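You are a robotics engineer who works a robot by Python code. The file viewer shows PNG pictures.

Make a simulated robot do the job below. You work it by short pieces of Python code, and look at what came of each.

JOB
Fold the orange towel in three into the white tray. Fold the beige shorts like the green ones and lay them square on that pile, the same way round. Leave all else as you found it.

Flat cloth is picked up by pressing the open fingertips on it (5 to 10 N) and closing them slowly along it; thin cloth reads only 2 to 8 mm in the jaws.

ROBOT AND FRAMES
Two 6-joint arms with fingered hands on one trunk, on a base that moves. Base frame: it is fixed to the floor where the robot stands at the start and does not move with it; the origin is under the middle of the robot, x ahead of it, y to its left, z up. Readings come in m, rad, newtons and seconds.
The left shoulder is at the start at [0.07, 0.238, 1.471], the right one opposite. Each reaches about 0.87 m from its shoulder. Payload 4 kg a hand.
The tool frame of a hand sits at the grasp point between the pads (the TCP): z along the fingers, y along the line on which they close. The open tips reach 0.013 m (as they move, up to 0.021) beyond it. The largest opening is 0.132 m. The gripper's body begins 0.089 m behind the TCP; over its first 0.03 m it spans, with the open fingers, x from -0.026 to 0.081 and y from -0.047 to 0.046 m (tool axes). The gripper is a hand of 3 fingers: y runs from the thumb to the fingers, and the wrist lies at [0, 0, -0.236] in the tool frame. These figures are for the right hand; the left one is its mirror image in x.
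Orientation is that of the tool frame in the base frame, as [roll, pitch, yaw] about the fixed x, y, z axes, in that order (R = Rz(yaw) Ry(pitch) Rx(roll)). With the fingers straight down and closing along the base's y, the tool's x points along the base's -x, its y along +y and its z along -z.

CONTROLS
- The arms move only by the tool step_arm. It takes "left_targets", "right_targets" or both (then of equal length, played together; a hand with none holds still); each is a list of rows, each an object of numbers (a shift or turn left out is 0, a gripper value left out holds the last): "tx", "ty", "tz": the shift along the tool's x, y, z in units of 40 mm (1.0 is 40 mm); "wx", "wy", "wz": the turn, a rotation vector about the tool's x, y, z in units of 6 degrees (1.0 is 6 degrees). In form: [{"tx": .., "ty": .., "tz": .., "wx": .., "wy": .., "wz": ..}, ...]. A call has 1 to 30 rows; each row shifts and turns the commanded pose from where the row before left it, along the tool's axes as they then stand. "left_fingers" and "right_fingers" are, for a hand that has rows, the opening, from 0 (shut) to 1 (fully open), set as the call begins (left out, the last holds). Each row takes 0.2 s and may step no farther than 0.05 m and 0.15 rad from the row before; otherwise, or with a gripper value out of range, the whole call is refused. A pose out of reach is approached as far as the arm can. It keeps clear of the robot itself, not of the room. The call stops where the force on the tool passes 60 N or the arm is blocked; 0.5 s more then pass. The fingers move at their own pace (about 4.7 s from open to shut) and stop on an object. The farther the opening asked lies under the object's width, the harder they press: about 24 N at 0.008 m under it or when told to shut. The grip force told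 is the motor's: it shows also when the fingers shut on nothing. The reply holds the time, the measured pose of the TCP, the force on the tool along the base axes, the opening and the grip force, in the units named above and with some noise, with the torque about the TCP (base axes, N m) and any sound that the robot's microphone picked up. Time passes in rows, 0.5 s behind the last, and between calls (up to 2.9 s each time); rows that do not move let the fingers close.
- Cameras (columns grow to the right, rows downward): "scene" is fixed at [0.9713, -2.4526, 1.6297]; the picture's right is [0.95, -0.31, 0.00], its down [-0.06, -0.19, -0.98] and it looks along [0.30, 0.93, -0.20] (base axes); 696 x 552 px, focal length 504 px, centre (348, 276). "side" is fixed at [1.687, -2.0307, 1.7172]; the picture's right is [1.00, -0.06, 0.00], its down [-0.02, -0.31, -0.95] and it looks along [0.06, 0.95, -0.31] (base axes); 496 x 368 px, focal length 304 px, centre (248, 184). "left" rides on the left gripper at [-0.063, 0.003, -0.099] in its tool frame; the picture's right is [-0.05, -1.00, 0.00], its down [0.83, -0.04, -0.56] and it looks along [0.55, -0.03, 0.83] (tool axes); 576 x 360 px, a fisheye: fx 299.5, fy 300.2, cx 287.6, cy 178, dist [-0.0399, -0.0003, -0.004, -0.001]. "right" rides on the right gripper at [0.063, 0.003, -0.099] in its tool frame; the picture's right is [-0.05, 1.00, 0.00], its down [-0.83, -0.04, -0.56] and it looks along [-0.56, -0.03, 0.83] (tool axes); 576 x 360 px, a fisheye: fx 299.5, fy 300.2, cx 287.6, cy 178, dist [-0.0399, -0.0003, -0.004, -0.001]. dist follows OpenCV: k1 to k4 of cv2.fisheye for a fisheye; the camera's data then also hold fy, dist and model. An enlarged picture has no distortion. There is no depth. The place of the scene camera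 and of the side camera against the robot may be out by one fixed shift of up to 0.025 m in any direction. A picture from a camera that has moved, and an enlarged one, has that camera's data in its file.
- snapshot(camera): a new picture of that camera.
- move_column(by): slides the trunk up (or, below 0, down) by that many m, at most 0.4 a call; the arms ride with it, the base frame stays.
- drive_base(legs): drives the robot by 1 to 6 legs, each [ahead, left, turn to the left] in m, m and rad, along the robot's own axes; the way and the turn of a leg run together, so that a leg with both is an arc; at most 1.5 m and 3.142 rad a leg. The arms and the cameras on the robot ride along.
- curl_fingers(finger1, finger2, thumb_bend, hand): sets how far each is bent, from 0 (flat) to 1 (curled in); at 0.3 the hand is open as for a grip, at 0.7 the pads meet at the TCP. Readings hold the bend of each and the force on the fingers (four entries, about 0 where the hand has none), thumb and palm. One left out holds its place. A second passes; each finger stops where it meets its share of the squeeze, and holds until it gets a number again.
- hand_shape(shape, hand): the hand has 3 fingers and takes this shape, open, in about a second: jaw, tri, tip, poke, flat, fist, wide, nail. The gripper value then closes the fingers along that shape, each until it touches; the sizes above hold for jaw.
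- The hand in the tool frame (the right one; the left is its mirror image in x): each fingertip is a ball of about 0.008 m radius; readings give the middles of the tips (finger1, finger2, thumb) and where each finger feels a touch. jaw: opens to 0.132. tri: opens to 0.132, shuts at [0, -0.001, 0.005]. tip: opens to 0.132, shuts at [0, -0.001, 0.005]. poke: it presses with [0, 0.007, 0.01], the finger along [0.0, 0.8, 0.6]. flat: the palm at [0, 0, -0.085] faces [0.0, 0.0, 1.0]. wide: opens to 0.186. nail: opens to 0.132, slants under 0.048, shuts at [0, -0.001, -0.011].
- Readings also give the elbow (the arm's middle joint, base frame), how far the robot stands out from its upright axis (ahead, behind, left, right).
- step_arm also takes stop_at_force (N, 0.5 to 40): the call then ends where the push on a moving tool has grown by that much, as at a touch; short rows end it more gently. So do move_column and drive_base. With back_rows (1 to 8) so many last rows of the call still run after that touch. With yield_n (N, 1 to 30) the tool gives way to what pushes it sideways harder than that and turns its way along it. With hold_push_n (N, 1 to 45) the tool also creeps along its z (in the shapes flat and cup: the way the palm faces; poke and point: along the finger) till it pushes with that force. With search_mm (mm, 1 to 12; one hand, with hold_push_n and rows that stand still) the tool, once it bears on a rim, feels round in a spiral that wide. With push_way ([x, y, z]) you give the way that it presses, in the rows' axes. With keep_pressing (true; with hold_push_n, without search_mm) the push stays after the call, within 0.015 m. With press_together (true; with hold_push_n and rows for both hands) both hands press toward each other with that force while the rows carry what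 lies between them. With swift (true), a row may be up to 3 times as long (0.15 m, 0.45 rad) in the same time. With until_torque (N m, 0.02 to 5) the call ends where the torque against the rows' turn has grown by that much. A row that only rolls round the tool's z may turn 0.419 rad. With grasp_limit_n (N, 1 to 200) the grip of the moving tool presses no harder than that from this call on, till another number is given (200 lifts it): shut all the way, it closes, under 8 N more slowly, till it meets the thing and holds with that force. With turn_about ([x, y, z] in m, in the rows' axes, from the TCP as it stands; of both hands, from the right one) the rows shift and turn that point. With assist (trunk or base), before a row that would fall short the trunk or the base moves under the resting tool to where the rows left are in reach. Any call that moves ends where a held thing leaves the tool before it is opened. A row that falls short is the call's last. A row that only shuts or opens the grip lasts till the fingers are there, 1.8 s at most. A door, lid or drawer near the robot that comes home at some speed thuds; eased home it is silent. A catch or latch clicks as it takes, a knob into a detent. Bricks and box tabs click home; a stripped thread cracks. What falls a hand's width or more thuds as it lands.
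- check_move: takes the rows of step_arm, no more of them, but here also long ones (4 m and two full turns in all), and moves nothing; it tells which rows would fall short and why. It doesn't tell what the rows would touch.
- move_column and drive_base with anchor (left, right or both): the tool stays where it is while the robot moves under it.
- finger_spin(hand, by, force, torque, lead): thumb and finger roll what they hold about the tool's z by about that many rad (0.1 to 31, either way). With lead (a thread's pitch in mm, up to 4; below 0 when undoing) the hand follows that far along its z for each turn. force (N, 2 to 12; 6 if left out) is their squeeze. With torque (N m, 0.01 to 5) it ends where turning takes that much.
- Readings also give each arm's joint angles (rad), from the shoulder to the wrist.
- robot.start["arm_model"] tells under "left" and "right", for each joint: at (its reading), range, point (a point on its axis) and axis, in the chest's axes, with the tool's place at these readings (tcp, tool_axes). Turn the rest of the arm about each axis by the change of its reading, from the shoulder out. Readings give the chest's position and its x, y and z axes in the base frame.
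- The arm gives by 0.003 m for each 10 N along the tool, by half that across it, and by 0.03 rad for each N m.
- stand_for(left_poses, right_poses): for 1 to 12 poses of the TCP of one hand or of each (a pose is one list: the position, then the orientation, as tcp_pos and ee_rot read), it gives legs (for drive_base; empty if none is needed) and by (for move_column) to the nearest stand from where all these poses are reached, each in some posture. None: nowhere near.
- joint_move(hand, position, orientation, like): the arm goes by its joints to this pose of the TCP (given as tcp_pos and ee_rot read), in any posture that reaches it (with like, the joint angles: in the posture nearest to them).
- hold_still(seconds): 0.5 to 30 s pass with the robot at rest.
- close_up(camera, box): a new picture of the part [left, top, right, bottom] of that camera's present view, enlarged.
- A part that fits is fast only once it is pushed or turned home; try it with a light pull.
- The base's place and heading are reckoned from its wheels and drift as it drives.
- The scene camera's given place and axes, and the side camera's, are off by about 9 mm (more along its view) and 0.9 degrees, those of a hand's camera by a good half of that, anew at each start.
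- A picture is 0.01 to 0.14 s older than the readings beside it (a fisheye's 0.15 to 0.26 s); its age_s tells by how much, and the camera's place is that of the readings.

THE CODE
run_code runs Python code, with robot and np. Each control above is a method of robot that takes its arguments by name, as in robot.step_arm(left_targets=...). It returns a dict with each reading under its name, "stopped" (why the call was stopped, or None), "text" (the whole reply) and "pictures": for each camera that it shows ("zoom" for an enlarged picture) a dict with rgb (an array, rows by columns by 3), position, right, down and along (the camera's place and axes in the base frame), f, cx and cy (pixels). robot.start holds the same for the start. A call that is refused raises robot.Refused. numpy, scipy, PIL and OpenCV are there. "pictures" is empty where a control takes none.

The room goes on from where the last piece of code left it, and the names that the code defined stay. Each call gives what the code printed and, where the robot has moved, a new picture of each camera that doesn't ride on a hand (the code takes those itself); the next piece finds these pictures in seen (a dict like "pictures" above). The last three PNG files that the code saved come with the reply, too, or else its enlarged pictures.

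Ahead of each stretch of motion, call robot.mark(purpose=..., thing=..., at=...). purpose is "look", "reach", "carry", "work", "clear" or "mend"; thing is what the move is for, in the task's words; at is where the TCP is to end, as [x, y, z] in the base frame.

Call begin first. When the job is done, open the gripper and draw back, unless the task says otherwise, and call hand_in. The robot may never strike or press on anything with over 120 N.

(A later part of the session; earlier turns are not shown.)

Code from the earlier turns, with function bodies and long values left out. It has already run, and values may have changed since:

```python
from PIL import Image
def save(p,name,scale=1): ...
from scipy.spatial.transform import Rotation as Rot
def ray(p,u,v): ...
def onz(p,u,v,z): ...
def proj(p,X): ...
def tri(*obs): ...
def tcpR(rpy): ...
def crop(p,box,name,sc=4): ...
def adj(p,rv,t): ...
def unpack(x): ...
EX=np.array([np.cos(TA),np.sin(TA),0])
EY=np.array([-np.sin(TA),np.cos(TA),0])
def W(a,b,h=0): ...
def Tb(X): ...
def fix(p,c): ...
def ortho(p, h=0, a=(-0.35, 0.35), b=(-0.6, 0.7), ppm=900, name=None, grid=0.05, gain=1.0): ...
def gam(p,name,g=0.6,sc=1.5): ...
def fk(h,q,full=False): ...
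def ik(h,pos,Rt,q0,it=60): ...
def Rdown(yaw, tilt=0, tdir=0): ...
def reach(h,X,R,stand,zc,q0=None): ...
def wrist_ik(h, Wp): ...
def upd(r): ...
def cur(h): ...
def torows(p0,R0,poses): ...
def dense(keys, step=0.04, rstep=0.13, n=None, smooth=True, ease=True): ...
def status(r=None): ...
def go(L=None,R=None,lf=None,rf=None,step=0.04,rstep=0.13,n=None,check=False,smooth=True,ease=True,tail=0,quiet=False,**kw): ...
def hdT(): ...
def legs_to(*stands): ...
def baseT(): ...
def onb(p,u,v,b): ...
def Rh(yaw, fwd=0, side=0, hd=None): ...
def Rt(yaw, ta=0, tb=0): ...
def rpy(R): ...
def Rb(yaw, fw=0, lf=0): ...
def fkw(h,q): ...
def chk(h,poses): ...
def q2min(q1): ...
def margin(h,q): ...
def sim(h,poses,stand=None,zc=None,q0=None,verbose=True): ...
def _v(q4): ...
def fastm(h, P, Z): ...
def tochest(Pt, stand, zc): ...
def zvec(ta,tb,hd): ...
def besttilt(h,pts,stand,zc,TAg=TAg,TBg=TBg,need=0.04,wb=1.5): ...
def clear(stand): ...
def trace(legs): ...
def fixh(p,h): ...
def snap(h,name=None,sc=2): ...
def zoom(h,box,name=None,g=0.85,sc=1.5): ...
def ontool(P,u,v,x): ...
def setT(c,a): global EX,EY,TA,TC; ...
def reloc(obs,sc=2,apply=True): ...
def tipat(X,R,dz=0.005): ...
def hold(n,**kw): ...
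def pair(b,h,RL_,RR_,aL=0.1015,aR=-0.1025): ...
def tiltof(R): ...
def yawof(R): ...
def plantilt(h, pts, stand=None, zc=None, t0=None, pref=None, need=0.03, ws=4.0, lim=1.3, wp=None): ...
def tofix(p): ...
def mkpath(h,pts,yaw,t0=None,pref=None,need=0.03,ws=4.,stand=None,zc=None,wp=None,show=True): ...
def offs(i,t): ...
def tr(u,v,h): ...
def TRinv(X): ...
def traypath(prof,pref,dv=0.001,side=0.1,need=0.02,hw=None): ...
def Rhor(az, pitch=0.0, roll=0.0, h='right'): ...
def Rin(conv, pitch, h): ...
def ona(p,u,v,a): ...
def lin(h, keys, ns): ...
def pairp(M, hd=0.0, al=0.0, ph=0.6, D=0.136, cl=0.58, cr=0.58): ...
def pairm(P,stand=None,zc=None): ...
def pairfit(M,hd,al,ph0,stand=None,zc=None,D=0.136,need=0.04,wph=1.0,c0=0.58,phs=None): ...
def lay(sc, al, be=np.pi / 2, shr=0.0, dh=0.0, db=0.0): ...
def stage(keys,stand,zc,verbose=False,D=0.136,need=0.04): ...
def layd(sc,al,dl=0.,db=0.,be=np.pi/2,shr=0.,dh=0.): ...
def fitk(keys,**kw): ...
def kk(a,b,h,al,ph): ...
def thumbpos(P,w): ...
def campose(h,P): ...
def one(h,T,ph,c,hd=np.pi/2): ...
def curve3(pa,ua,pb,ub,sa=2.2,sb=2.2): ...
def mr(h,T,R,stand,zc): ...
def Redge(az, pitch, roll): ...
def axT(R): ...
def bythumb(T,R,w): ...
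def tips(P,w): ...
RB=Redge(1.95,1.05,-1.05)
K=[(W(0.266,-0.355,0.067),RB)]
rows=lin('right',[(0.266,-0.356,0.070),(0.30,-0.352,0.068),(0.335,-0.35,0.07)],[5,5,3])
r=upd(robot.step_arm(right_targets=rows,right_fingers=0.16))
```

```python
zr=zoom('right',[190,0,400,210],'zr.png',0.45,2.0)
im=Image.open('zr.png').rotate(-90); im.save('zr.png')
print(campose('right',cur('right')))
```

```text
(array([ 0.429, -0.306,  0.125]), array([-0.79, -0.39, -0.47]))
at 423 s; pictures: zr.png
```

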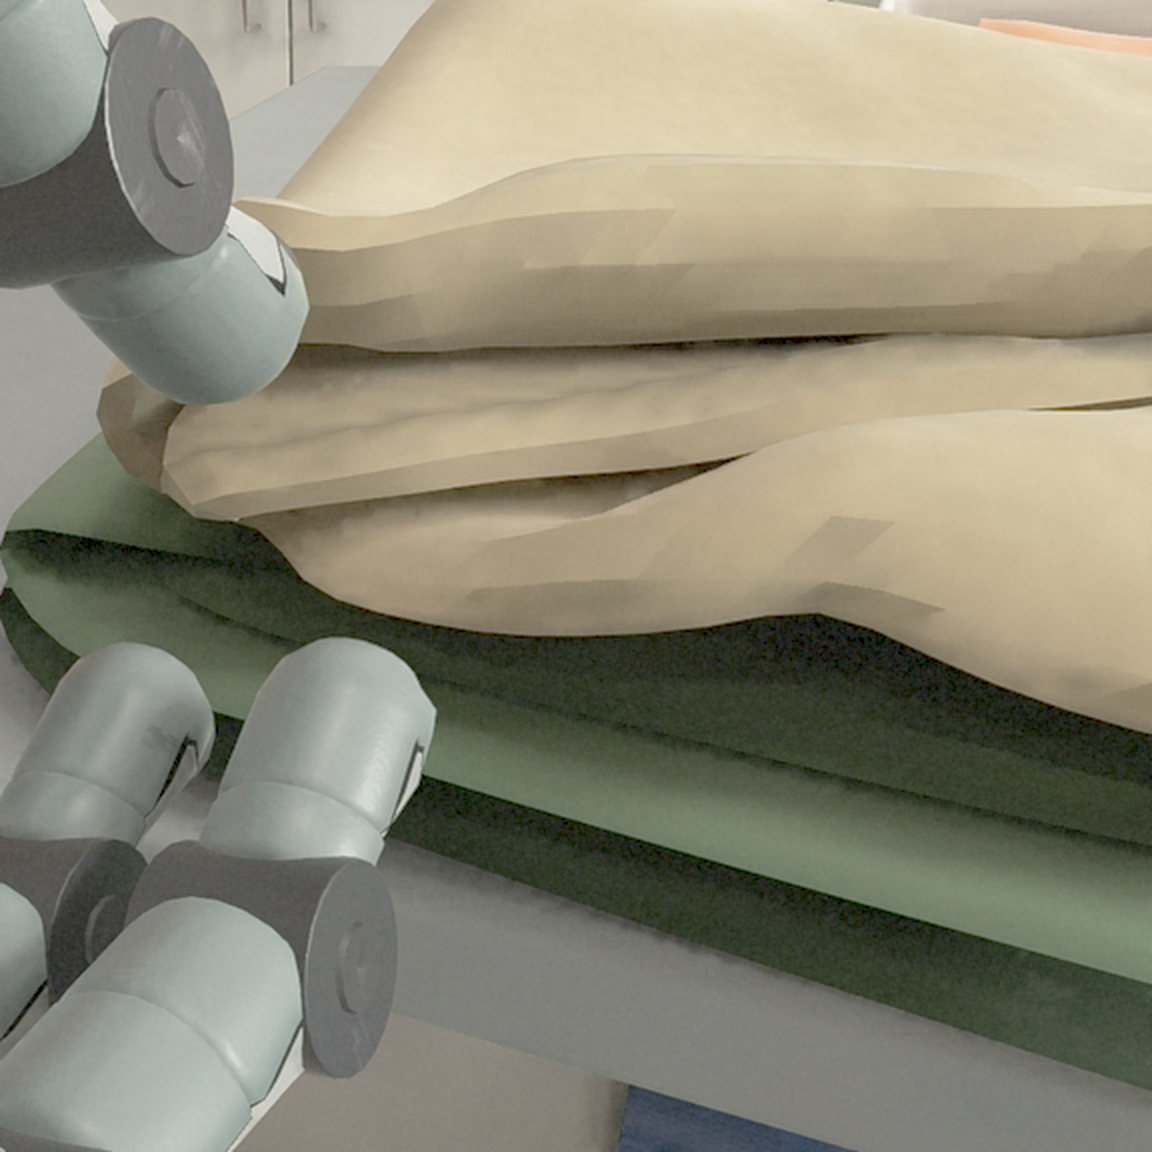

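```python
def Rside(az,pitch=0.0): # right hand, thumb on top
    return Rhor(az,pitch,np.pi/2)
print(axT(Rside(2.55,0.05)))
K=[(W(0.345,-0.29,0.042),Rside(2.55,0.05))]
print(pairm([cur('left'),K[0]]),campose('right',K[0]))
r=go(None,K,check=True)
if 'fall short' not in r['text']:
    robot.mark(purpose='look',thing='beige shorts',at=[float(x) for x in K[-1][0]])
    r=go(None,K,rf=0.3)
    pr=snap('right'); gam(pr,'r.png',0.55,2); Image.open('r.png').rotate(-90,expand=True).save('r.png')
    zr=zoom('right',[140,0,440,300],'zr.png',0.45,2.2); Image.open('zr.png').rotate(-90).save('zr.png')
```

```text
[[ 0.56  0.83  0.  ]
 [ 0.04 -0.03 -1.  ]
 [-0.83  0.56 -0.05]]
[0.15, 0.1] (array([ 0.462, -0.293,  0.044]), array([-1.  ,  0.  , -0.01]))
7 rows: every row is in reach
right fingertips at the last pose, as now bent (base frame): [[0.828, 0.053, 0.822], [0.818, 0.031, 0.822], [0.822, 0.042, 0.861]]
right err [-0.1  0.3 -0.4] rot 0.007
l T [-0.2051 -0.3375  0.2151] F [-0.1  0.2  0.7] w 0.0461 g 0.0 q [ 0.57  0.03  0.    1.6   0.78 -1.85  0.29]
r T [ 0.345  -0.2897  0.0416] F [-0.6 -0.2  0.5] w 0.0397 g 0.0 q [-0.03  0.7   0.    0.81  2.6  -1.28  0.98]
base [0.6203, -0.5815, 2.006] chest z 1.289 stopped None t 424.7
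at 425 s; pictures: scene, side, r.png, zr.png
```

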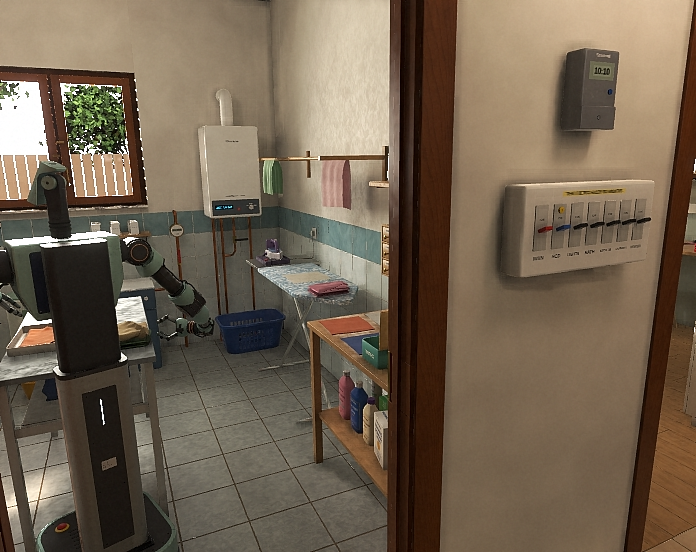

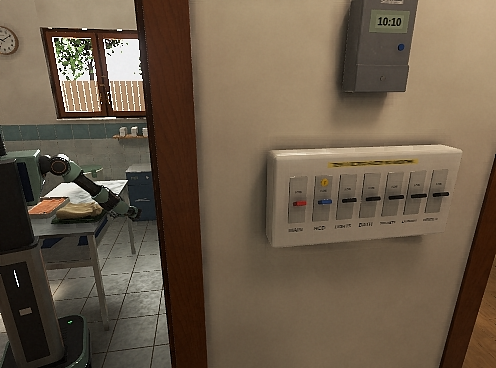

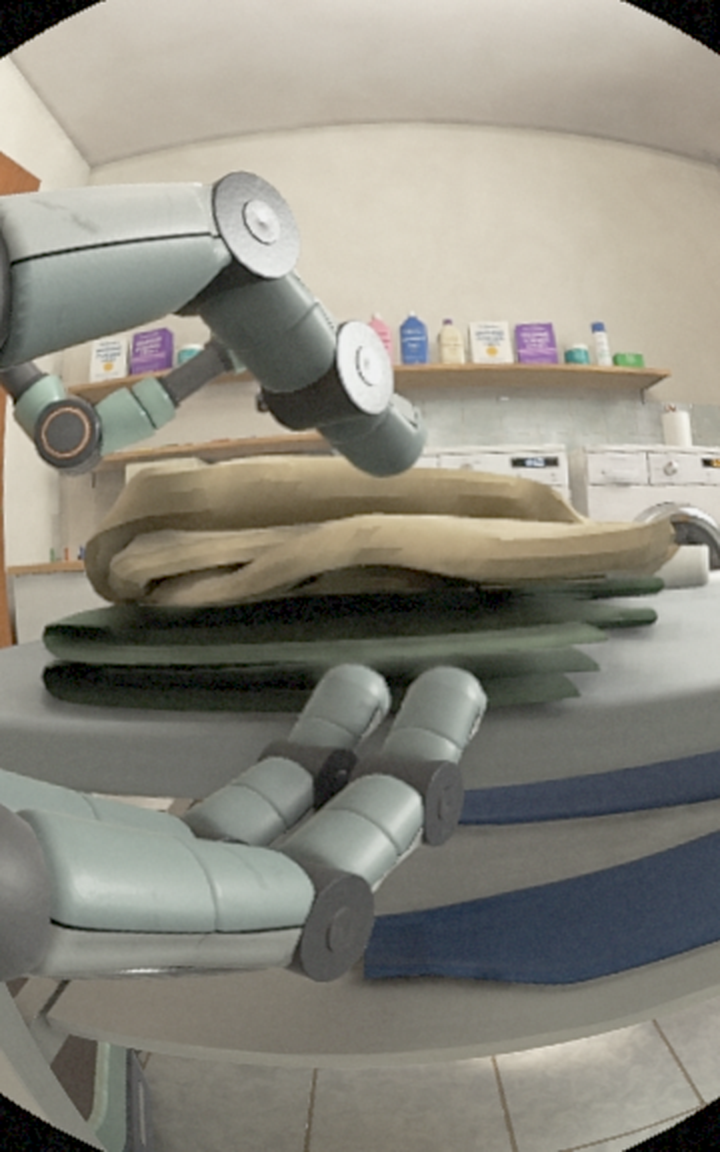

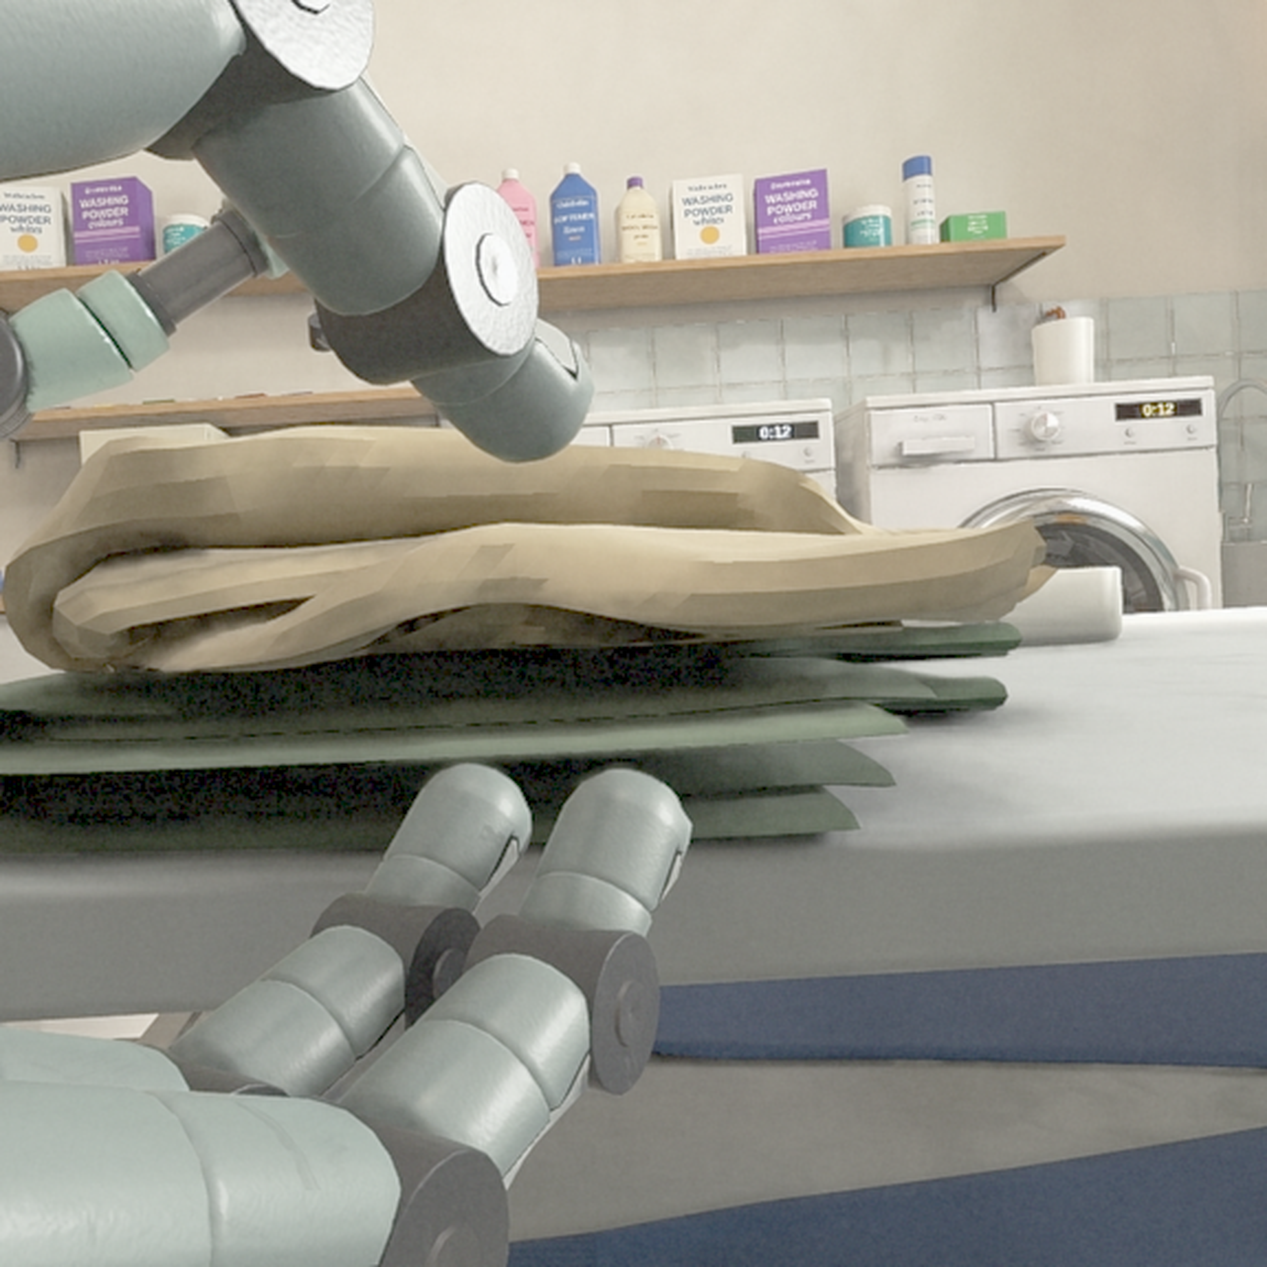

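```python
z1=zoom('right',[225,10,345,130],'z1.png',0.4,2.0); Image.open('z1.png').rotate(-90).save('z1.png')
z2=zoom('right',[225,110,345,230],'z2.png',0.35,2.0); Image.open('z2.png').rotate(-90).save('z2.png')
z3=zoom('right',[225,215,345,335],'z3.png',0.4,2.0); Image.open('z3.png').rotate(-90).save('z3.png')
```

```text
at 425 s; pictures: z1.png, z2.png, z3.png
```

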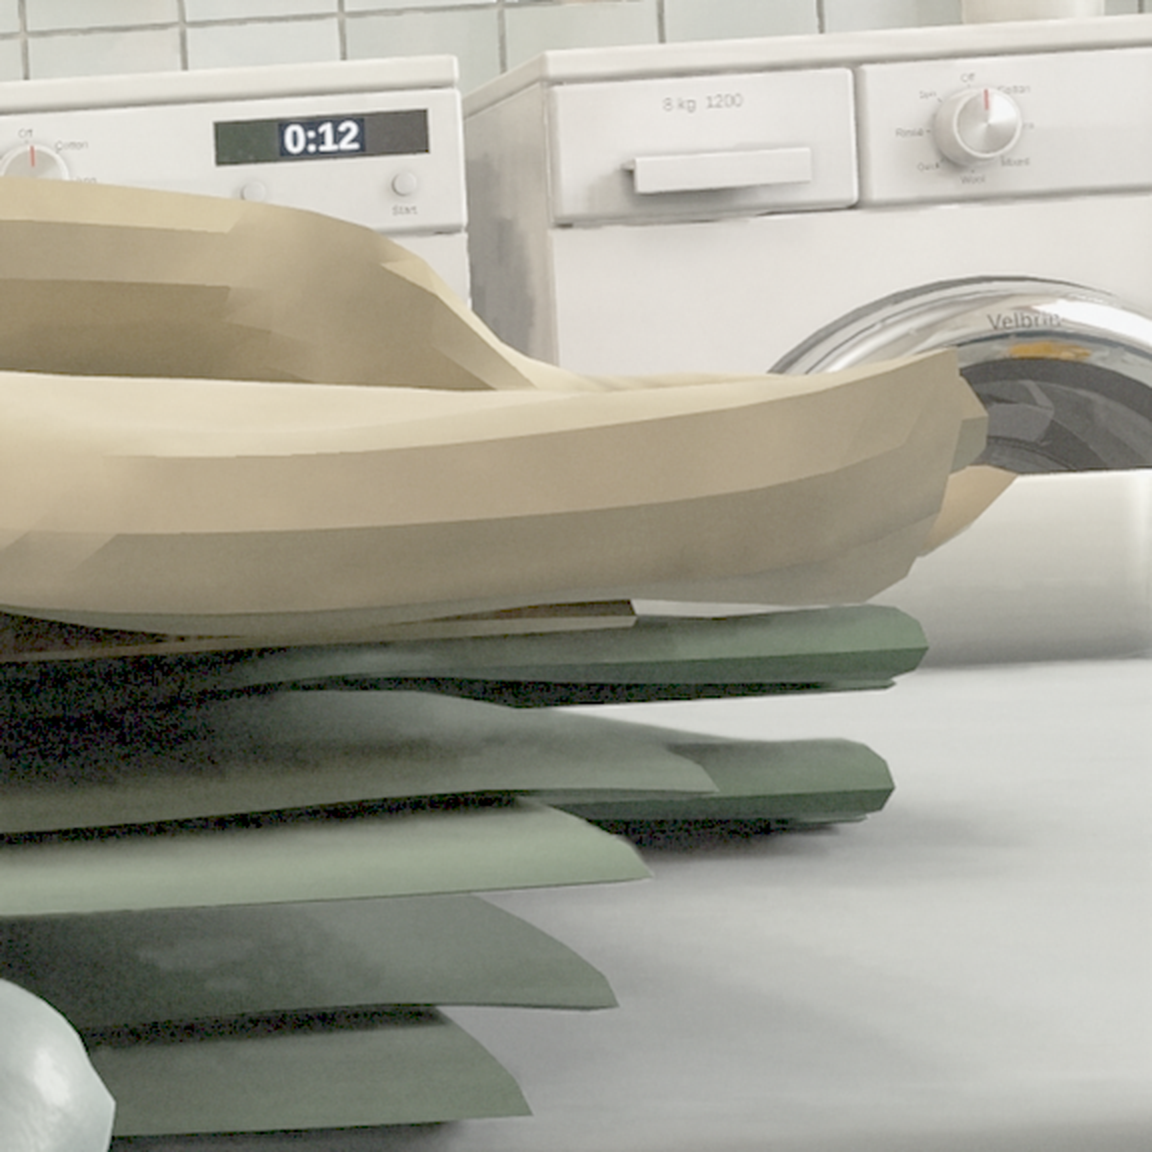

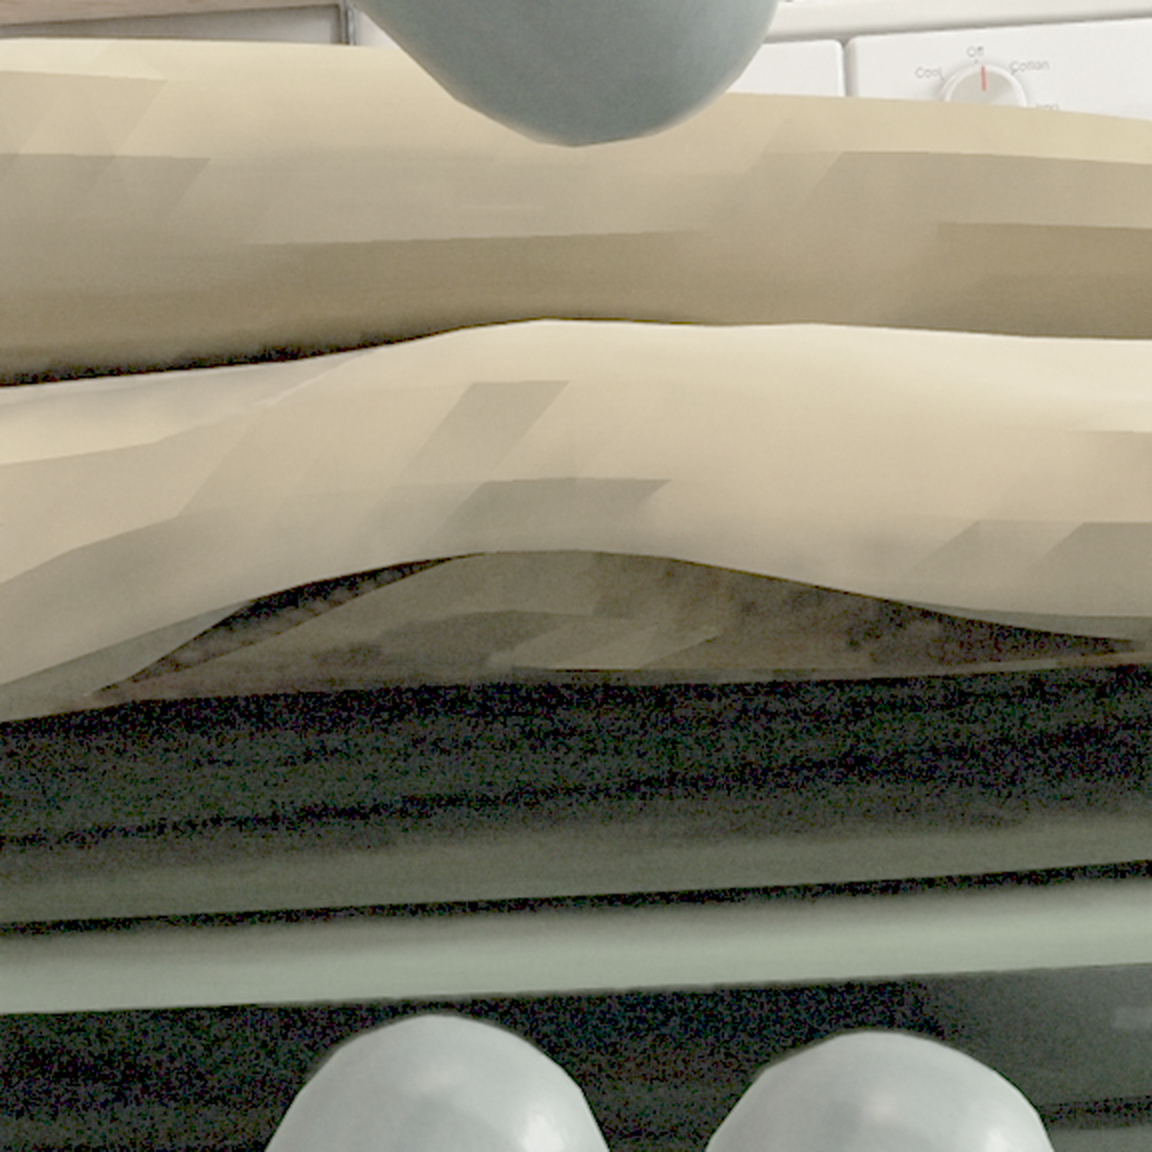

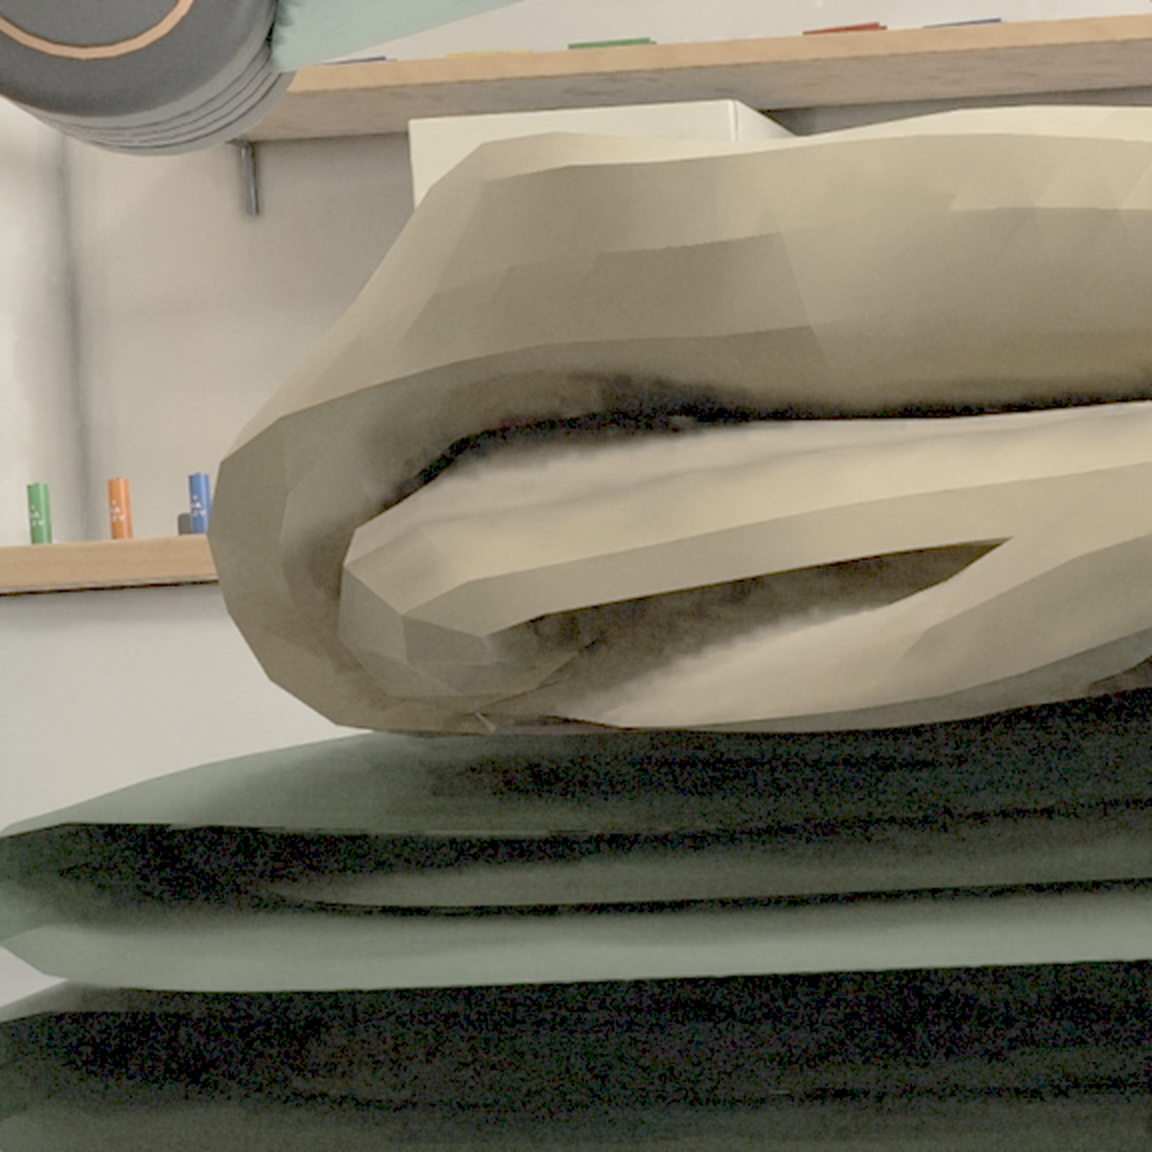

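```python
def rray(z,x,y,N=1152,s=2.0):
    o,d=ray(z,y/s,(N-1-x)/s); return Tb(o),np.array([d@EX,d@EY,d[2]])
for nm,z,x,y in [('lower hem end',z1,635,612),('lower hem bottom',z1,635,626),('upper hem corner',z1,950,400),('green waist corner',z1,927,648),('green upper leg corner',z1,718,792),('green lower leg corner',z1,650,878),('roll bottom mid',z2,570,682),('roll top',z2,450,560),('apex',z3,212,540),('apex bottom',z3,480,725),('flap top',z2,300,42)]:
    o,d=rray(z,x,y); print(nm,[(o+d*(a-o[0])/d[0]).round(3).tolist() for a in (0.18,0.21,0.24,0.27,0.29)])
```

```text
lower hem end [[0.18, -0.168, 0.029], [0.21, -0.181, 0.03], [0.24, -0.194, 0.031], [0.27, -0.207, 0.033], [0.29, -0.215, 0.034]]
lower hem bottom [[0.18, -0.168, 0.027], [0.21, -0.181, 0.028], [0.24, -0.194, 0.03], [0.27, -0.207, 0.032], [0.29, -0.215, 0.033]]
upper hem corner [[0.18, -0.127, 0.052], [0.21, -0.144, 0.051], [0.24, -0.162, 0.05], [0.27, -0.179, 0.049], [0.29, -0.19, 0.048]]
green waist corner [[0.18, -0.132, 0.022], [0.21, -0.149, 0.024], [0.24, -0.165, 0.026], [0.27, -0.182, 0.028], [0.29, -0.193, 0.029]]
green upper leg corner [[0.18, -0.159, 0.006], [0.21, -0.173, 0.009], [0.24, -0.187, 0.013], [0.27, -0.201, 0.017], [0.29, -0.21, 0.019]]
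green lower leg corner [[0.18, -0.168, -0.004], [0.21, -0.181, 0.0], [0.24, -0.194, 0.005], [0.27, -0.207, 0.01], [0.29, -0.215, 0.013]]
roll bottom mid [[0.18, -0.286, 0.03], [0.21, -0.286, 0.031], [0.24, -0.287, 0.032], [0.27, -0.288, 0.034], [0.29, -0.289, 0.034]]
roll top [[0.18, -0.297, 0.043], [0.21, -0.297, 0.043], [0.24, -0.296, 0.043], [0.27, -0.296, 0.043], [0.29, -0.296, 0.043]]
apex [[0.18, -0.44, 0.056], [0.21, -0.424, 0.055], [0.24, -0.409, 0.053], [0.27, -0.394, 0.052], [0.29, -0.384, 0.051]]
apex bottom [[0.18, -0.409, 0.032], [0.21, -0.397, 0.033], [0.24, -0.385, 0.034], [0.27, -0.373, 0.035], [0.29, -0.365, 0.036]]
flap top [[0.18, -0.309, 0.099], [0.21, -0.308, 0.093], [0.24, -0.306, 0.087], [0.27, -0.304, 0.081], [0.29, -0.303, 0.077]]
at 425 s; pictures: none, as the robot has not moved
```

```python
for az in (2.2,2.35,2.5):
    for T in [(0.345,-0.21,0.035),(0.345,-0.17,0.035),(0.345,-0.13,0.035)]:
        k=(W(*T),Rside(az,0.05)); print(az,T,pairm([cur('left'),k])[1],campose('right',k))
```

```text
2.2 (0.345, -0.21, 0.035) 0.13 (array([ 0.454, -0.253,  0.037]), array([-0.94,  0.34, -0.01]))
2.2 (0.345, -0.17, 0.035) 0.03 (array([ 0.454, -0.213,  0.037]), array([-0.94,  0.34, -0.01]))
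2.2 (0.345, -0.13, 0.035) -0.07 (array([ 0.454, -0.173,  0.037]), array([-0.94,  0.34, -0.01]))
2.35 (0.345, -0.21, 0.035) 0.03 (array([ 0.459, -0.236,  0.037]), array([-0.98,  0.2 , -0.01]))
2.35 (0.345, -0.17, 0.035) -0.06 (array([ 0.459, -0.196,  0.037]), array([-0.98,  0.2 , -0.01]))
2.35 (0.345, -0.13, 0.035) -0.17 (array([ 0.459, -0.156,  0.037]), array([-0.98,  0.2 , -0.01]))
2.5 (0.345, -0.21, 0.035) -0.07 (array([ 0.462, -0.219,  0.037]), array([-1.  ,  0.05, -0.01]))
2.5 (0.345, -0.17, 0.035) -0.17 (array([ 0.462, -0.179,  0.037]), array([-1.  ,  0.05, -0.01]))
2.5 (0.345, -0.13, 0.035) -0.27 (array([ 0.462, -0.139,  0.037]), array([-1.  ,  0.05, -0.01]))
at 425 s; pictures: none, as the robot has not moved
```

```python
K=[(W(0.348,-0.19,0.03),Rside(2.15,0.05))]
r=go(None,K,check=True)
if 'fall short' not in r['text']:
    robot.mark(purpose='look',thing='beige shorts',at=[float(x) for x in K[-1][0]])
    r=go(None,K)
    pr=snap('right'); gam(pr,'r.png',0.55,2); Image.open('r.png').rotate(-90,expand=True).save('r.png')
    z4=zoom('right',[225,150,345,270],'z4.png',0.38,2.0); Image.open('z4.png').rotate(-90).save('z4.png')
    z5=zoom('right',[225,240,345,360],'z5.png',0.38,2.0); Image.open('z5.png').rotate(-90).save('z5.png')
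```

```text
5 rows: every row is in reach
right fingertips at the last pose, as now bent (base frame): [[0.823, 0.15, 0.802], [0.805, 0.134, 0.802], [0.812, 0.143, 0.859]]
right err [ 0.3 -0.1 -0.1] rot 0.007
l T [-0.2052 -0.3375  0.2152] F [-0.1  0.2  0.7] w 0.0461 g 0.0 q [ 0.57  0.03  0.    1.6   0.78 -1.85  0.29]
r T [ 0.3483 -0.1901  0.0299] F [-0.7 -0.2  0.5] w 0.0397 g 0.1 q [ 0.08  0.59  0.    0.82  2.72 -0.86  0.88]
base [0.6203, -0.5815, 2.006] chest z 1.289 stopped None t 426.1
at 426 s; pictures: scene, side, r.png, z4.png, z5.png
```

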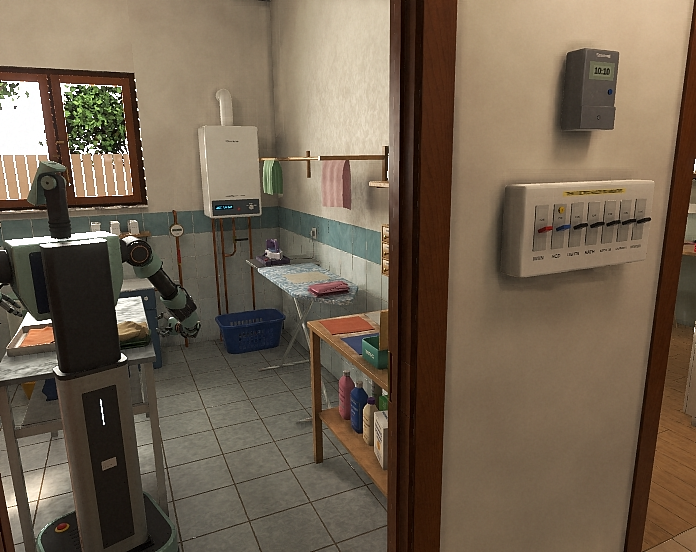

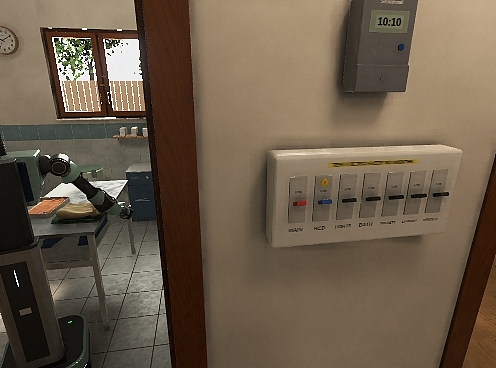

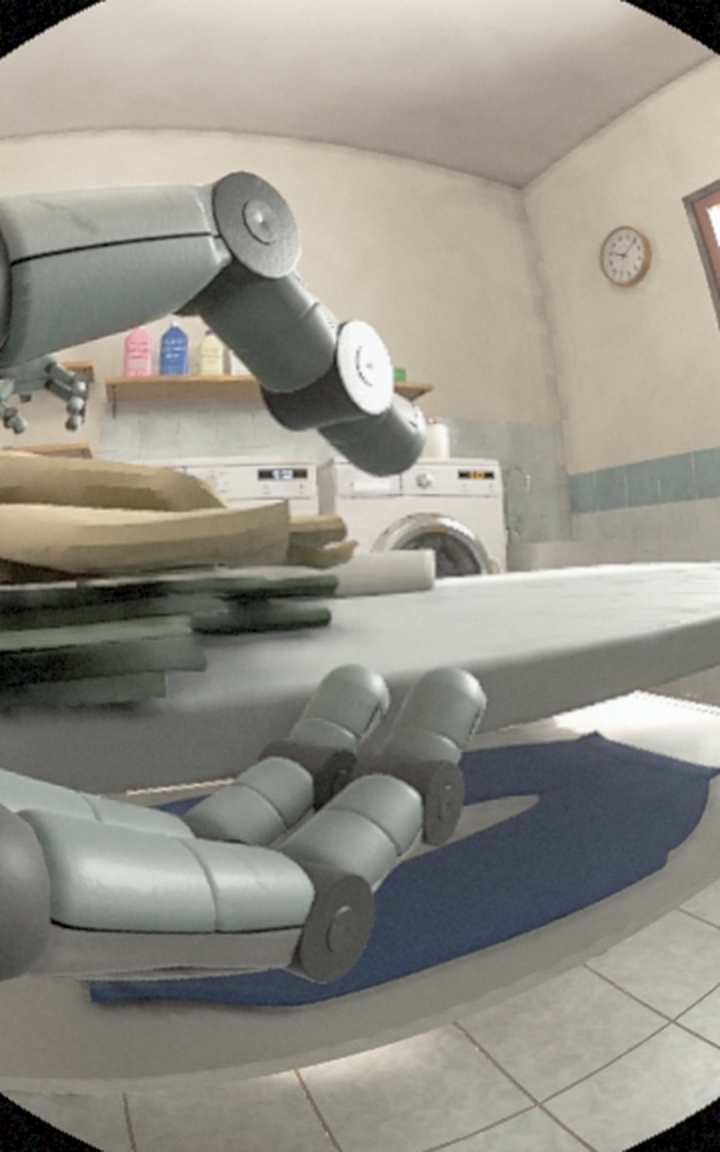

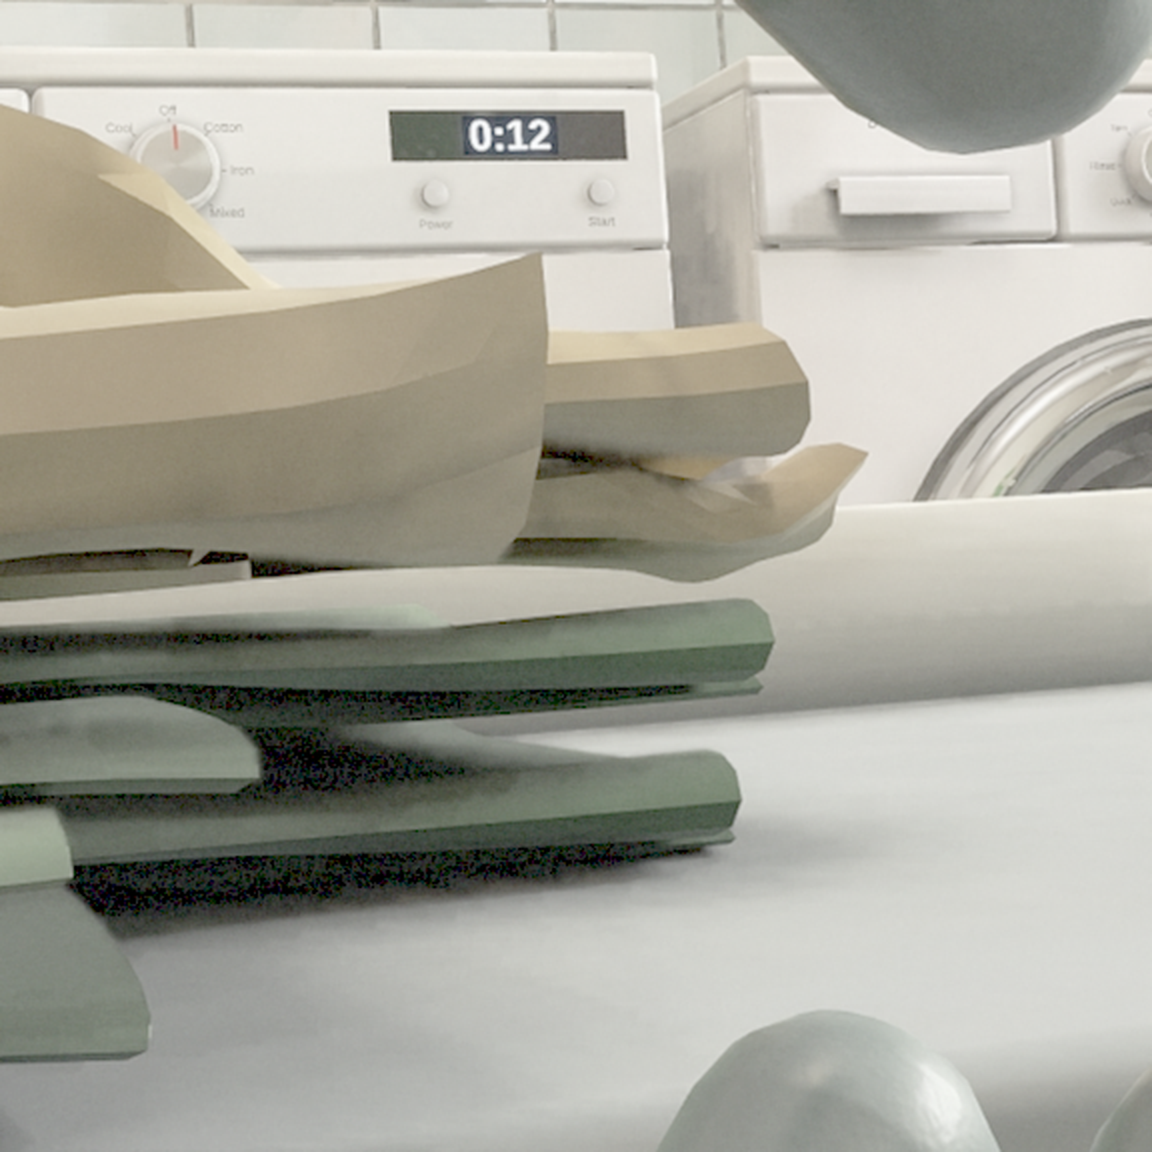

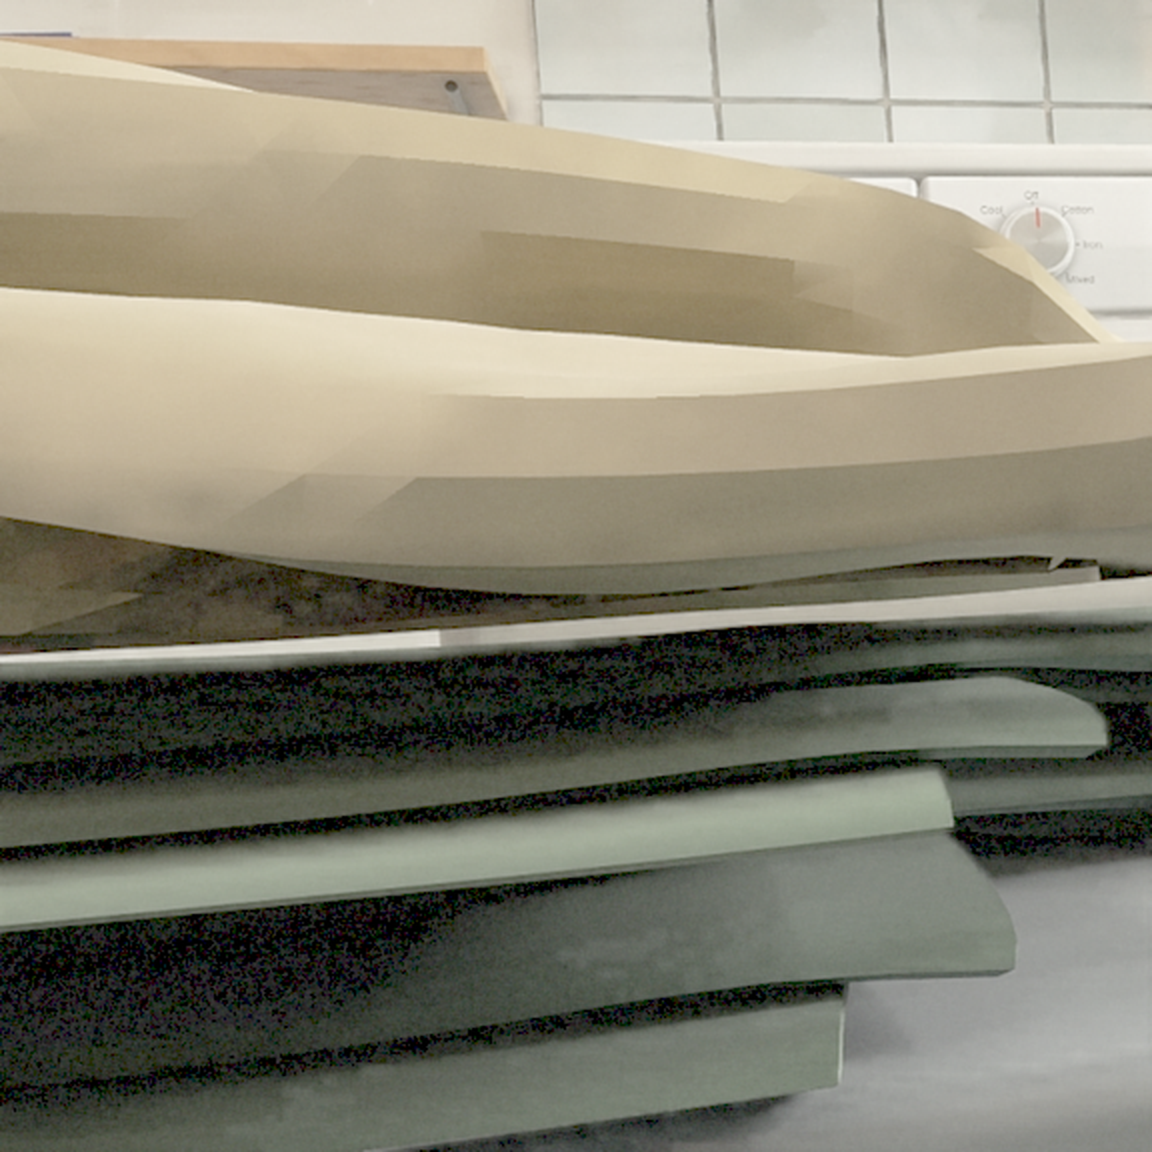

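```python
def rr(z,x,y): return (z,y/2.0,(1151-x)/2.0)
for nm,o in {'lower hem end':(rr(z1,636,620),rr(z4,250,568)),'upper hem corner':(rr(z1,957,350),rr(z4,541,255)),'green waist':(rr(z1,927,648),rr(z4,774,638)),'green leg':(rr(z1,650,878),rr(z4,72,875)),'beige waist far half':(rr(z1,1017,476),rr(z4,867,455)),'flap end':(rr(z1,385,262),rr(z4,100,175)),'roll facet':(rr(z2,720,628),rr(z5,140,595))}.items():
    X,e=tri(*o); print(nm,Tb(X).round(3),e)
z6=zoom('right',[262,225,302,265],'z6.png',0.33,2.0); Image.open('z6.png').rotate(-90).save('z6.png')
z7=zoom('right',[250,300,310,360],'z7.png',0.33,2.0); Image.open('z7.png').rotate(-90).save('z7.png')
```

```text
lower hem end [ 0.277 -0.21   0.032] [0.0001, 0.0001]
upper hem corner [ 0.298 -0.194  0.051] [0.0004, 0.0004]
green waist [ 0.202 -0.145  0.023] [0.0005, 0.0005]
green leg [ 0.316 -0.227  0.017] [0.0, 0.0]
beige waist far half [ 0.2   -0.132  0.041] [0.0008, 0.0008]
flap end [ 0.222 -0.21   0.068] [0.001, 0.001]
roll facet [ 0.271 -0.277  0.036] [0.0005, 0.0005]
at 426 s; pictures: z6.png, z7.png
```

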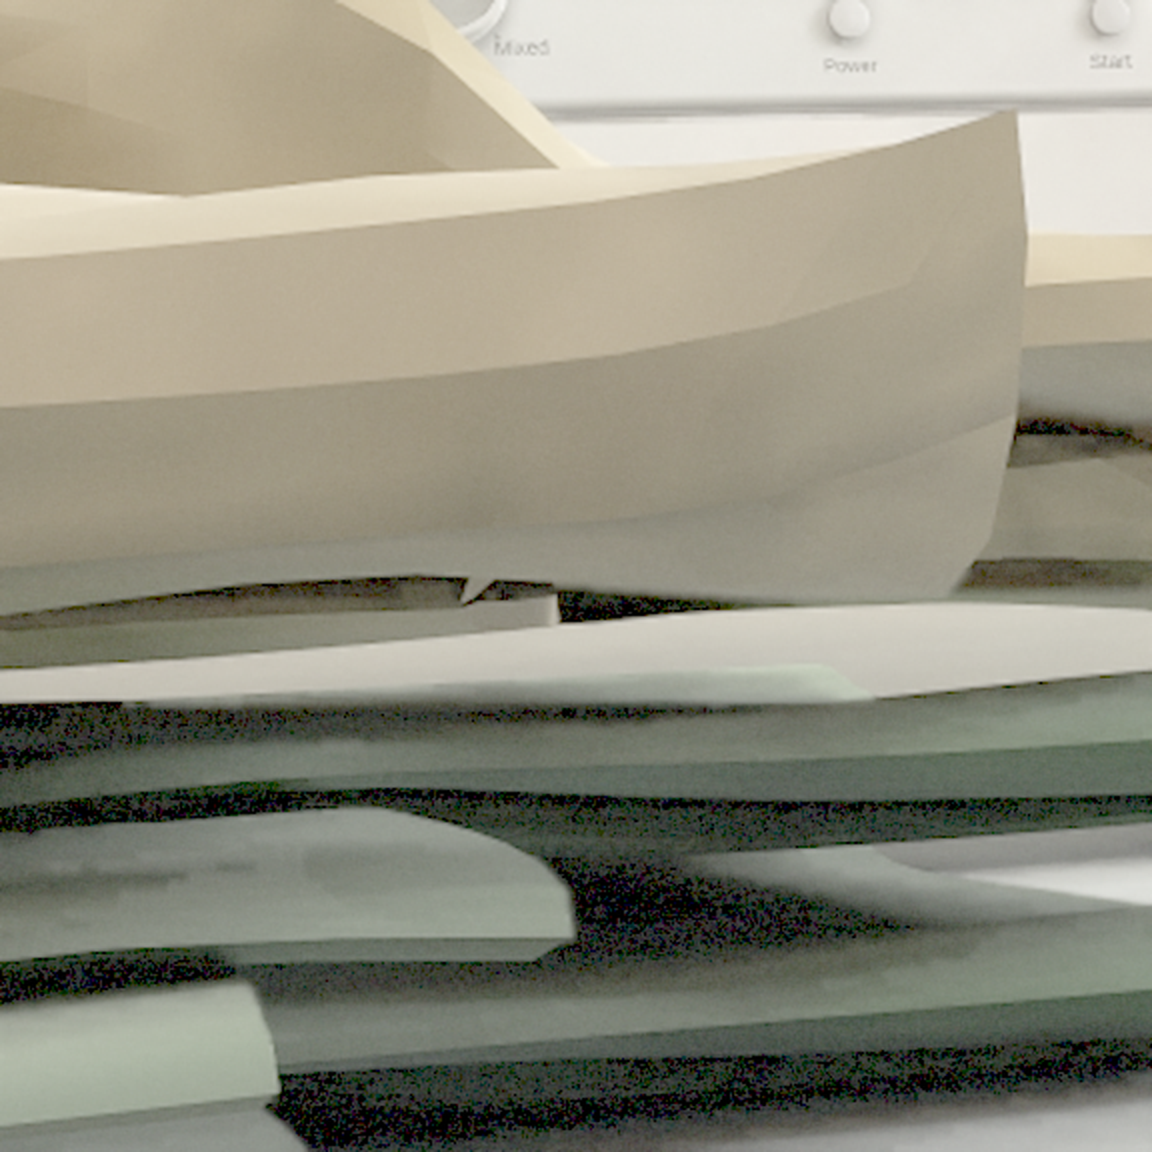

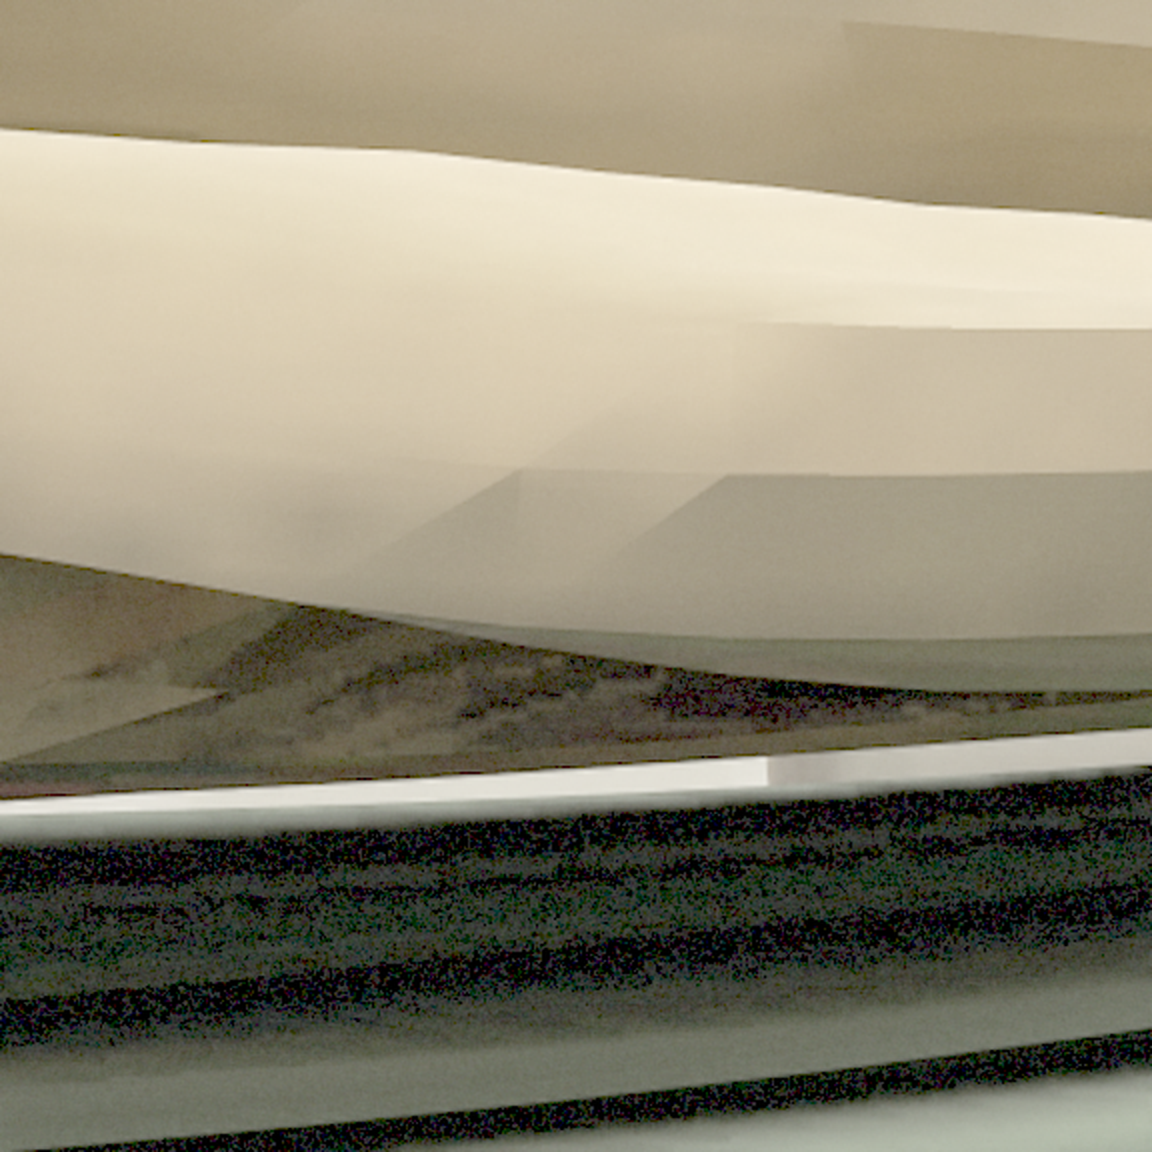

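```python
def slerp(Ra,Rb,t): 
    a=Rot.from_matrix(Ra); return (a*Rot.from_rotvec((a.inv()*Rot.from_matrix(Rb)).as_rotvec()*t)).as_matrix()
R0=cur('right')[1]
for ta in (0.1,0.0,-0.1):
    RU=Rt(0.25,ta,0.03*ta)
    print(ta,[pairm([cur('left'),(W(*T),RU)])[1] for T in [(0.215,-0.315,0.14),(0.22,-0.315,0.075),(0.265,-0.305,0.05)]])
RU=Rt(0.25,0.0,0)
K=[(W(0.345,-0.225,0.115),slerp(R0,RU,0.25)),(W(0.285,-0.28,0.155),slerp(R0,RU,0.65)),(W(0.222,-0.315,0.135),RU)]
r=go(None,K,check=True)
```

```text
0.1 [-0.23, -0.05, 0.06]
0.0 [-0.19, -0.01, 0.1]
-0.1 [-0.12, 0.05, 0.17]
24 rows: right hand would fall short: row 22, 23, 24 (row 22: joint 5 at its end (1 is at the shoulder); short by 0.008 m and 0.105 rad; the last pose is in reach with the trunk moved by 0.1 m; with assist the robot looks for a place from which the rows are in reach)
right fingertips at the last pose, as now bent (base frame): [[0.687, 0.019, 0.93], [0.709, 0.028, 0.93], [0.719, -0.029, 0.931]]
at 426 s; pictures: scene, side
```

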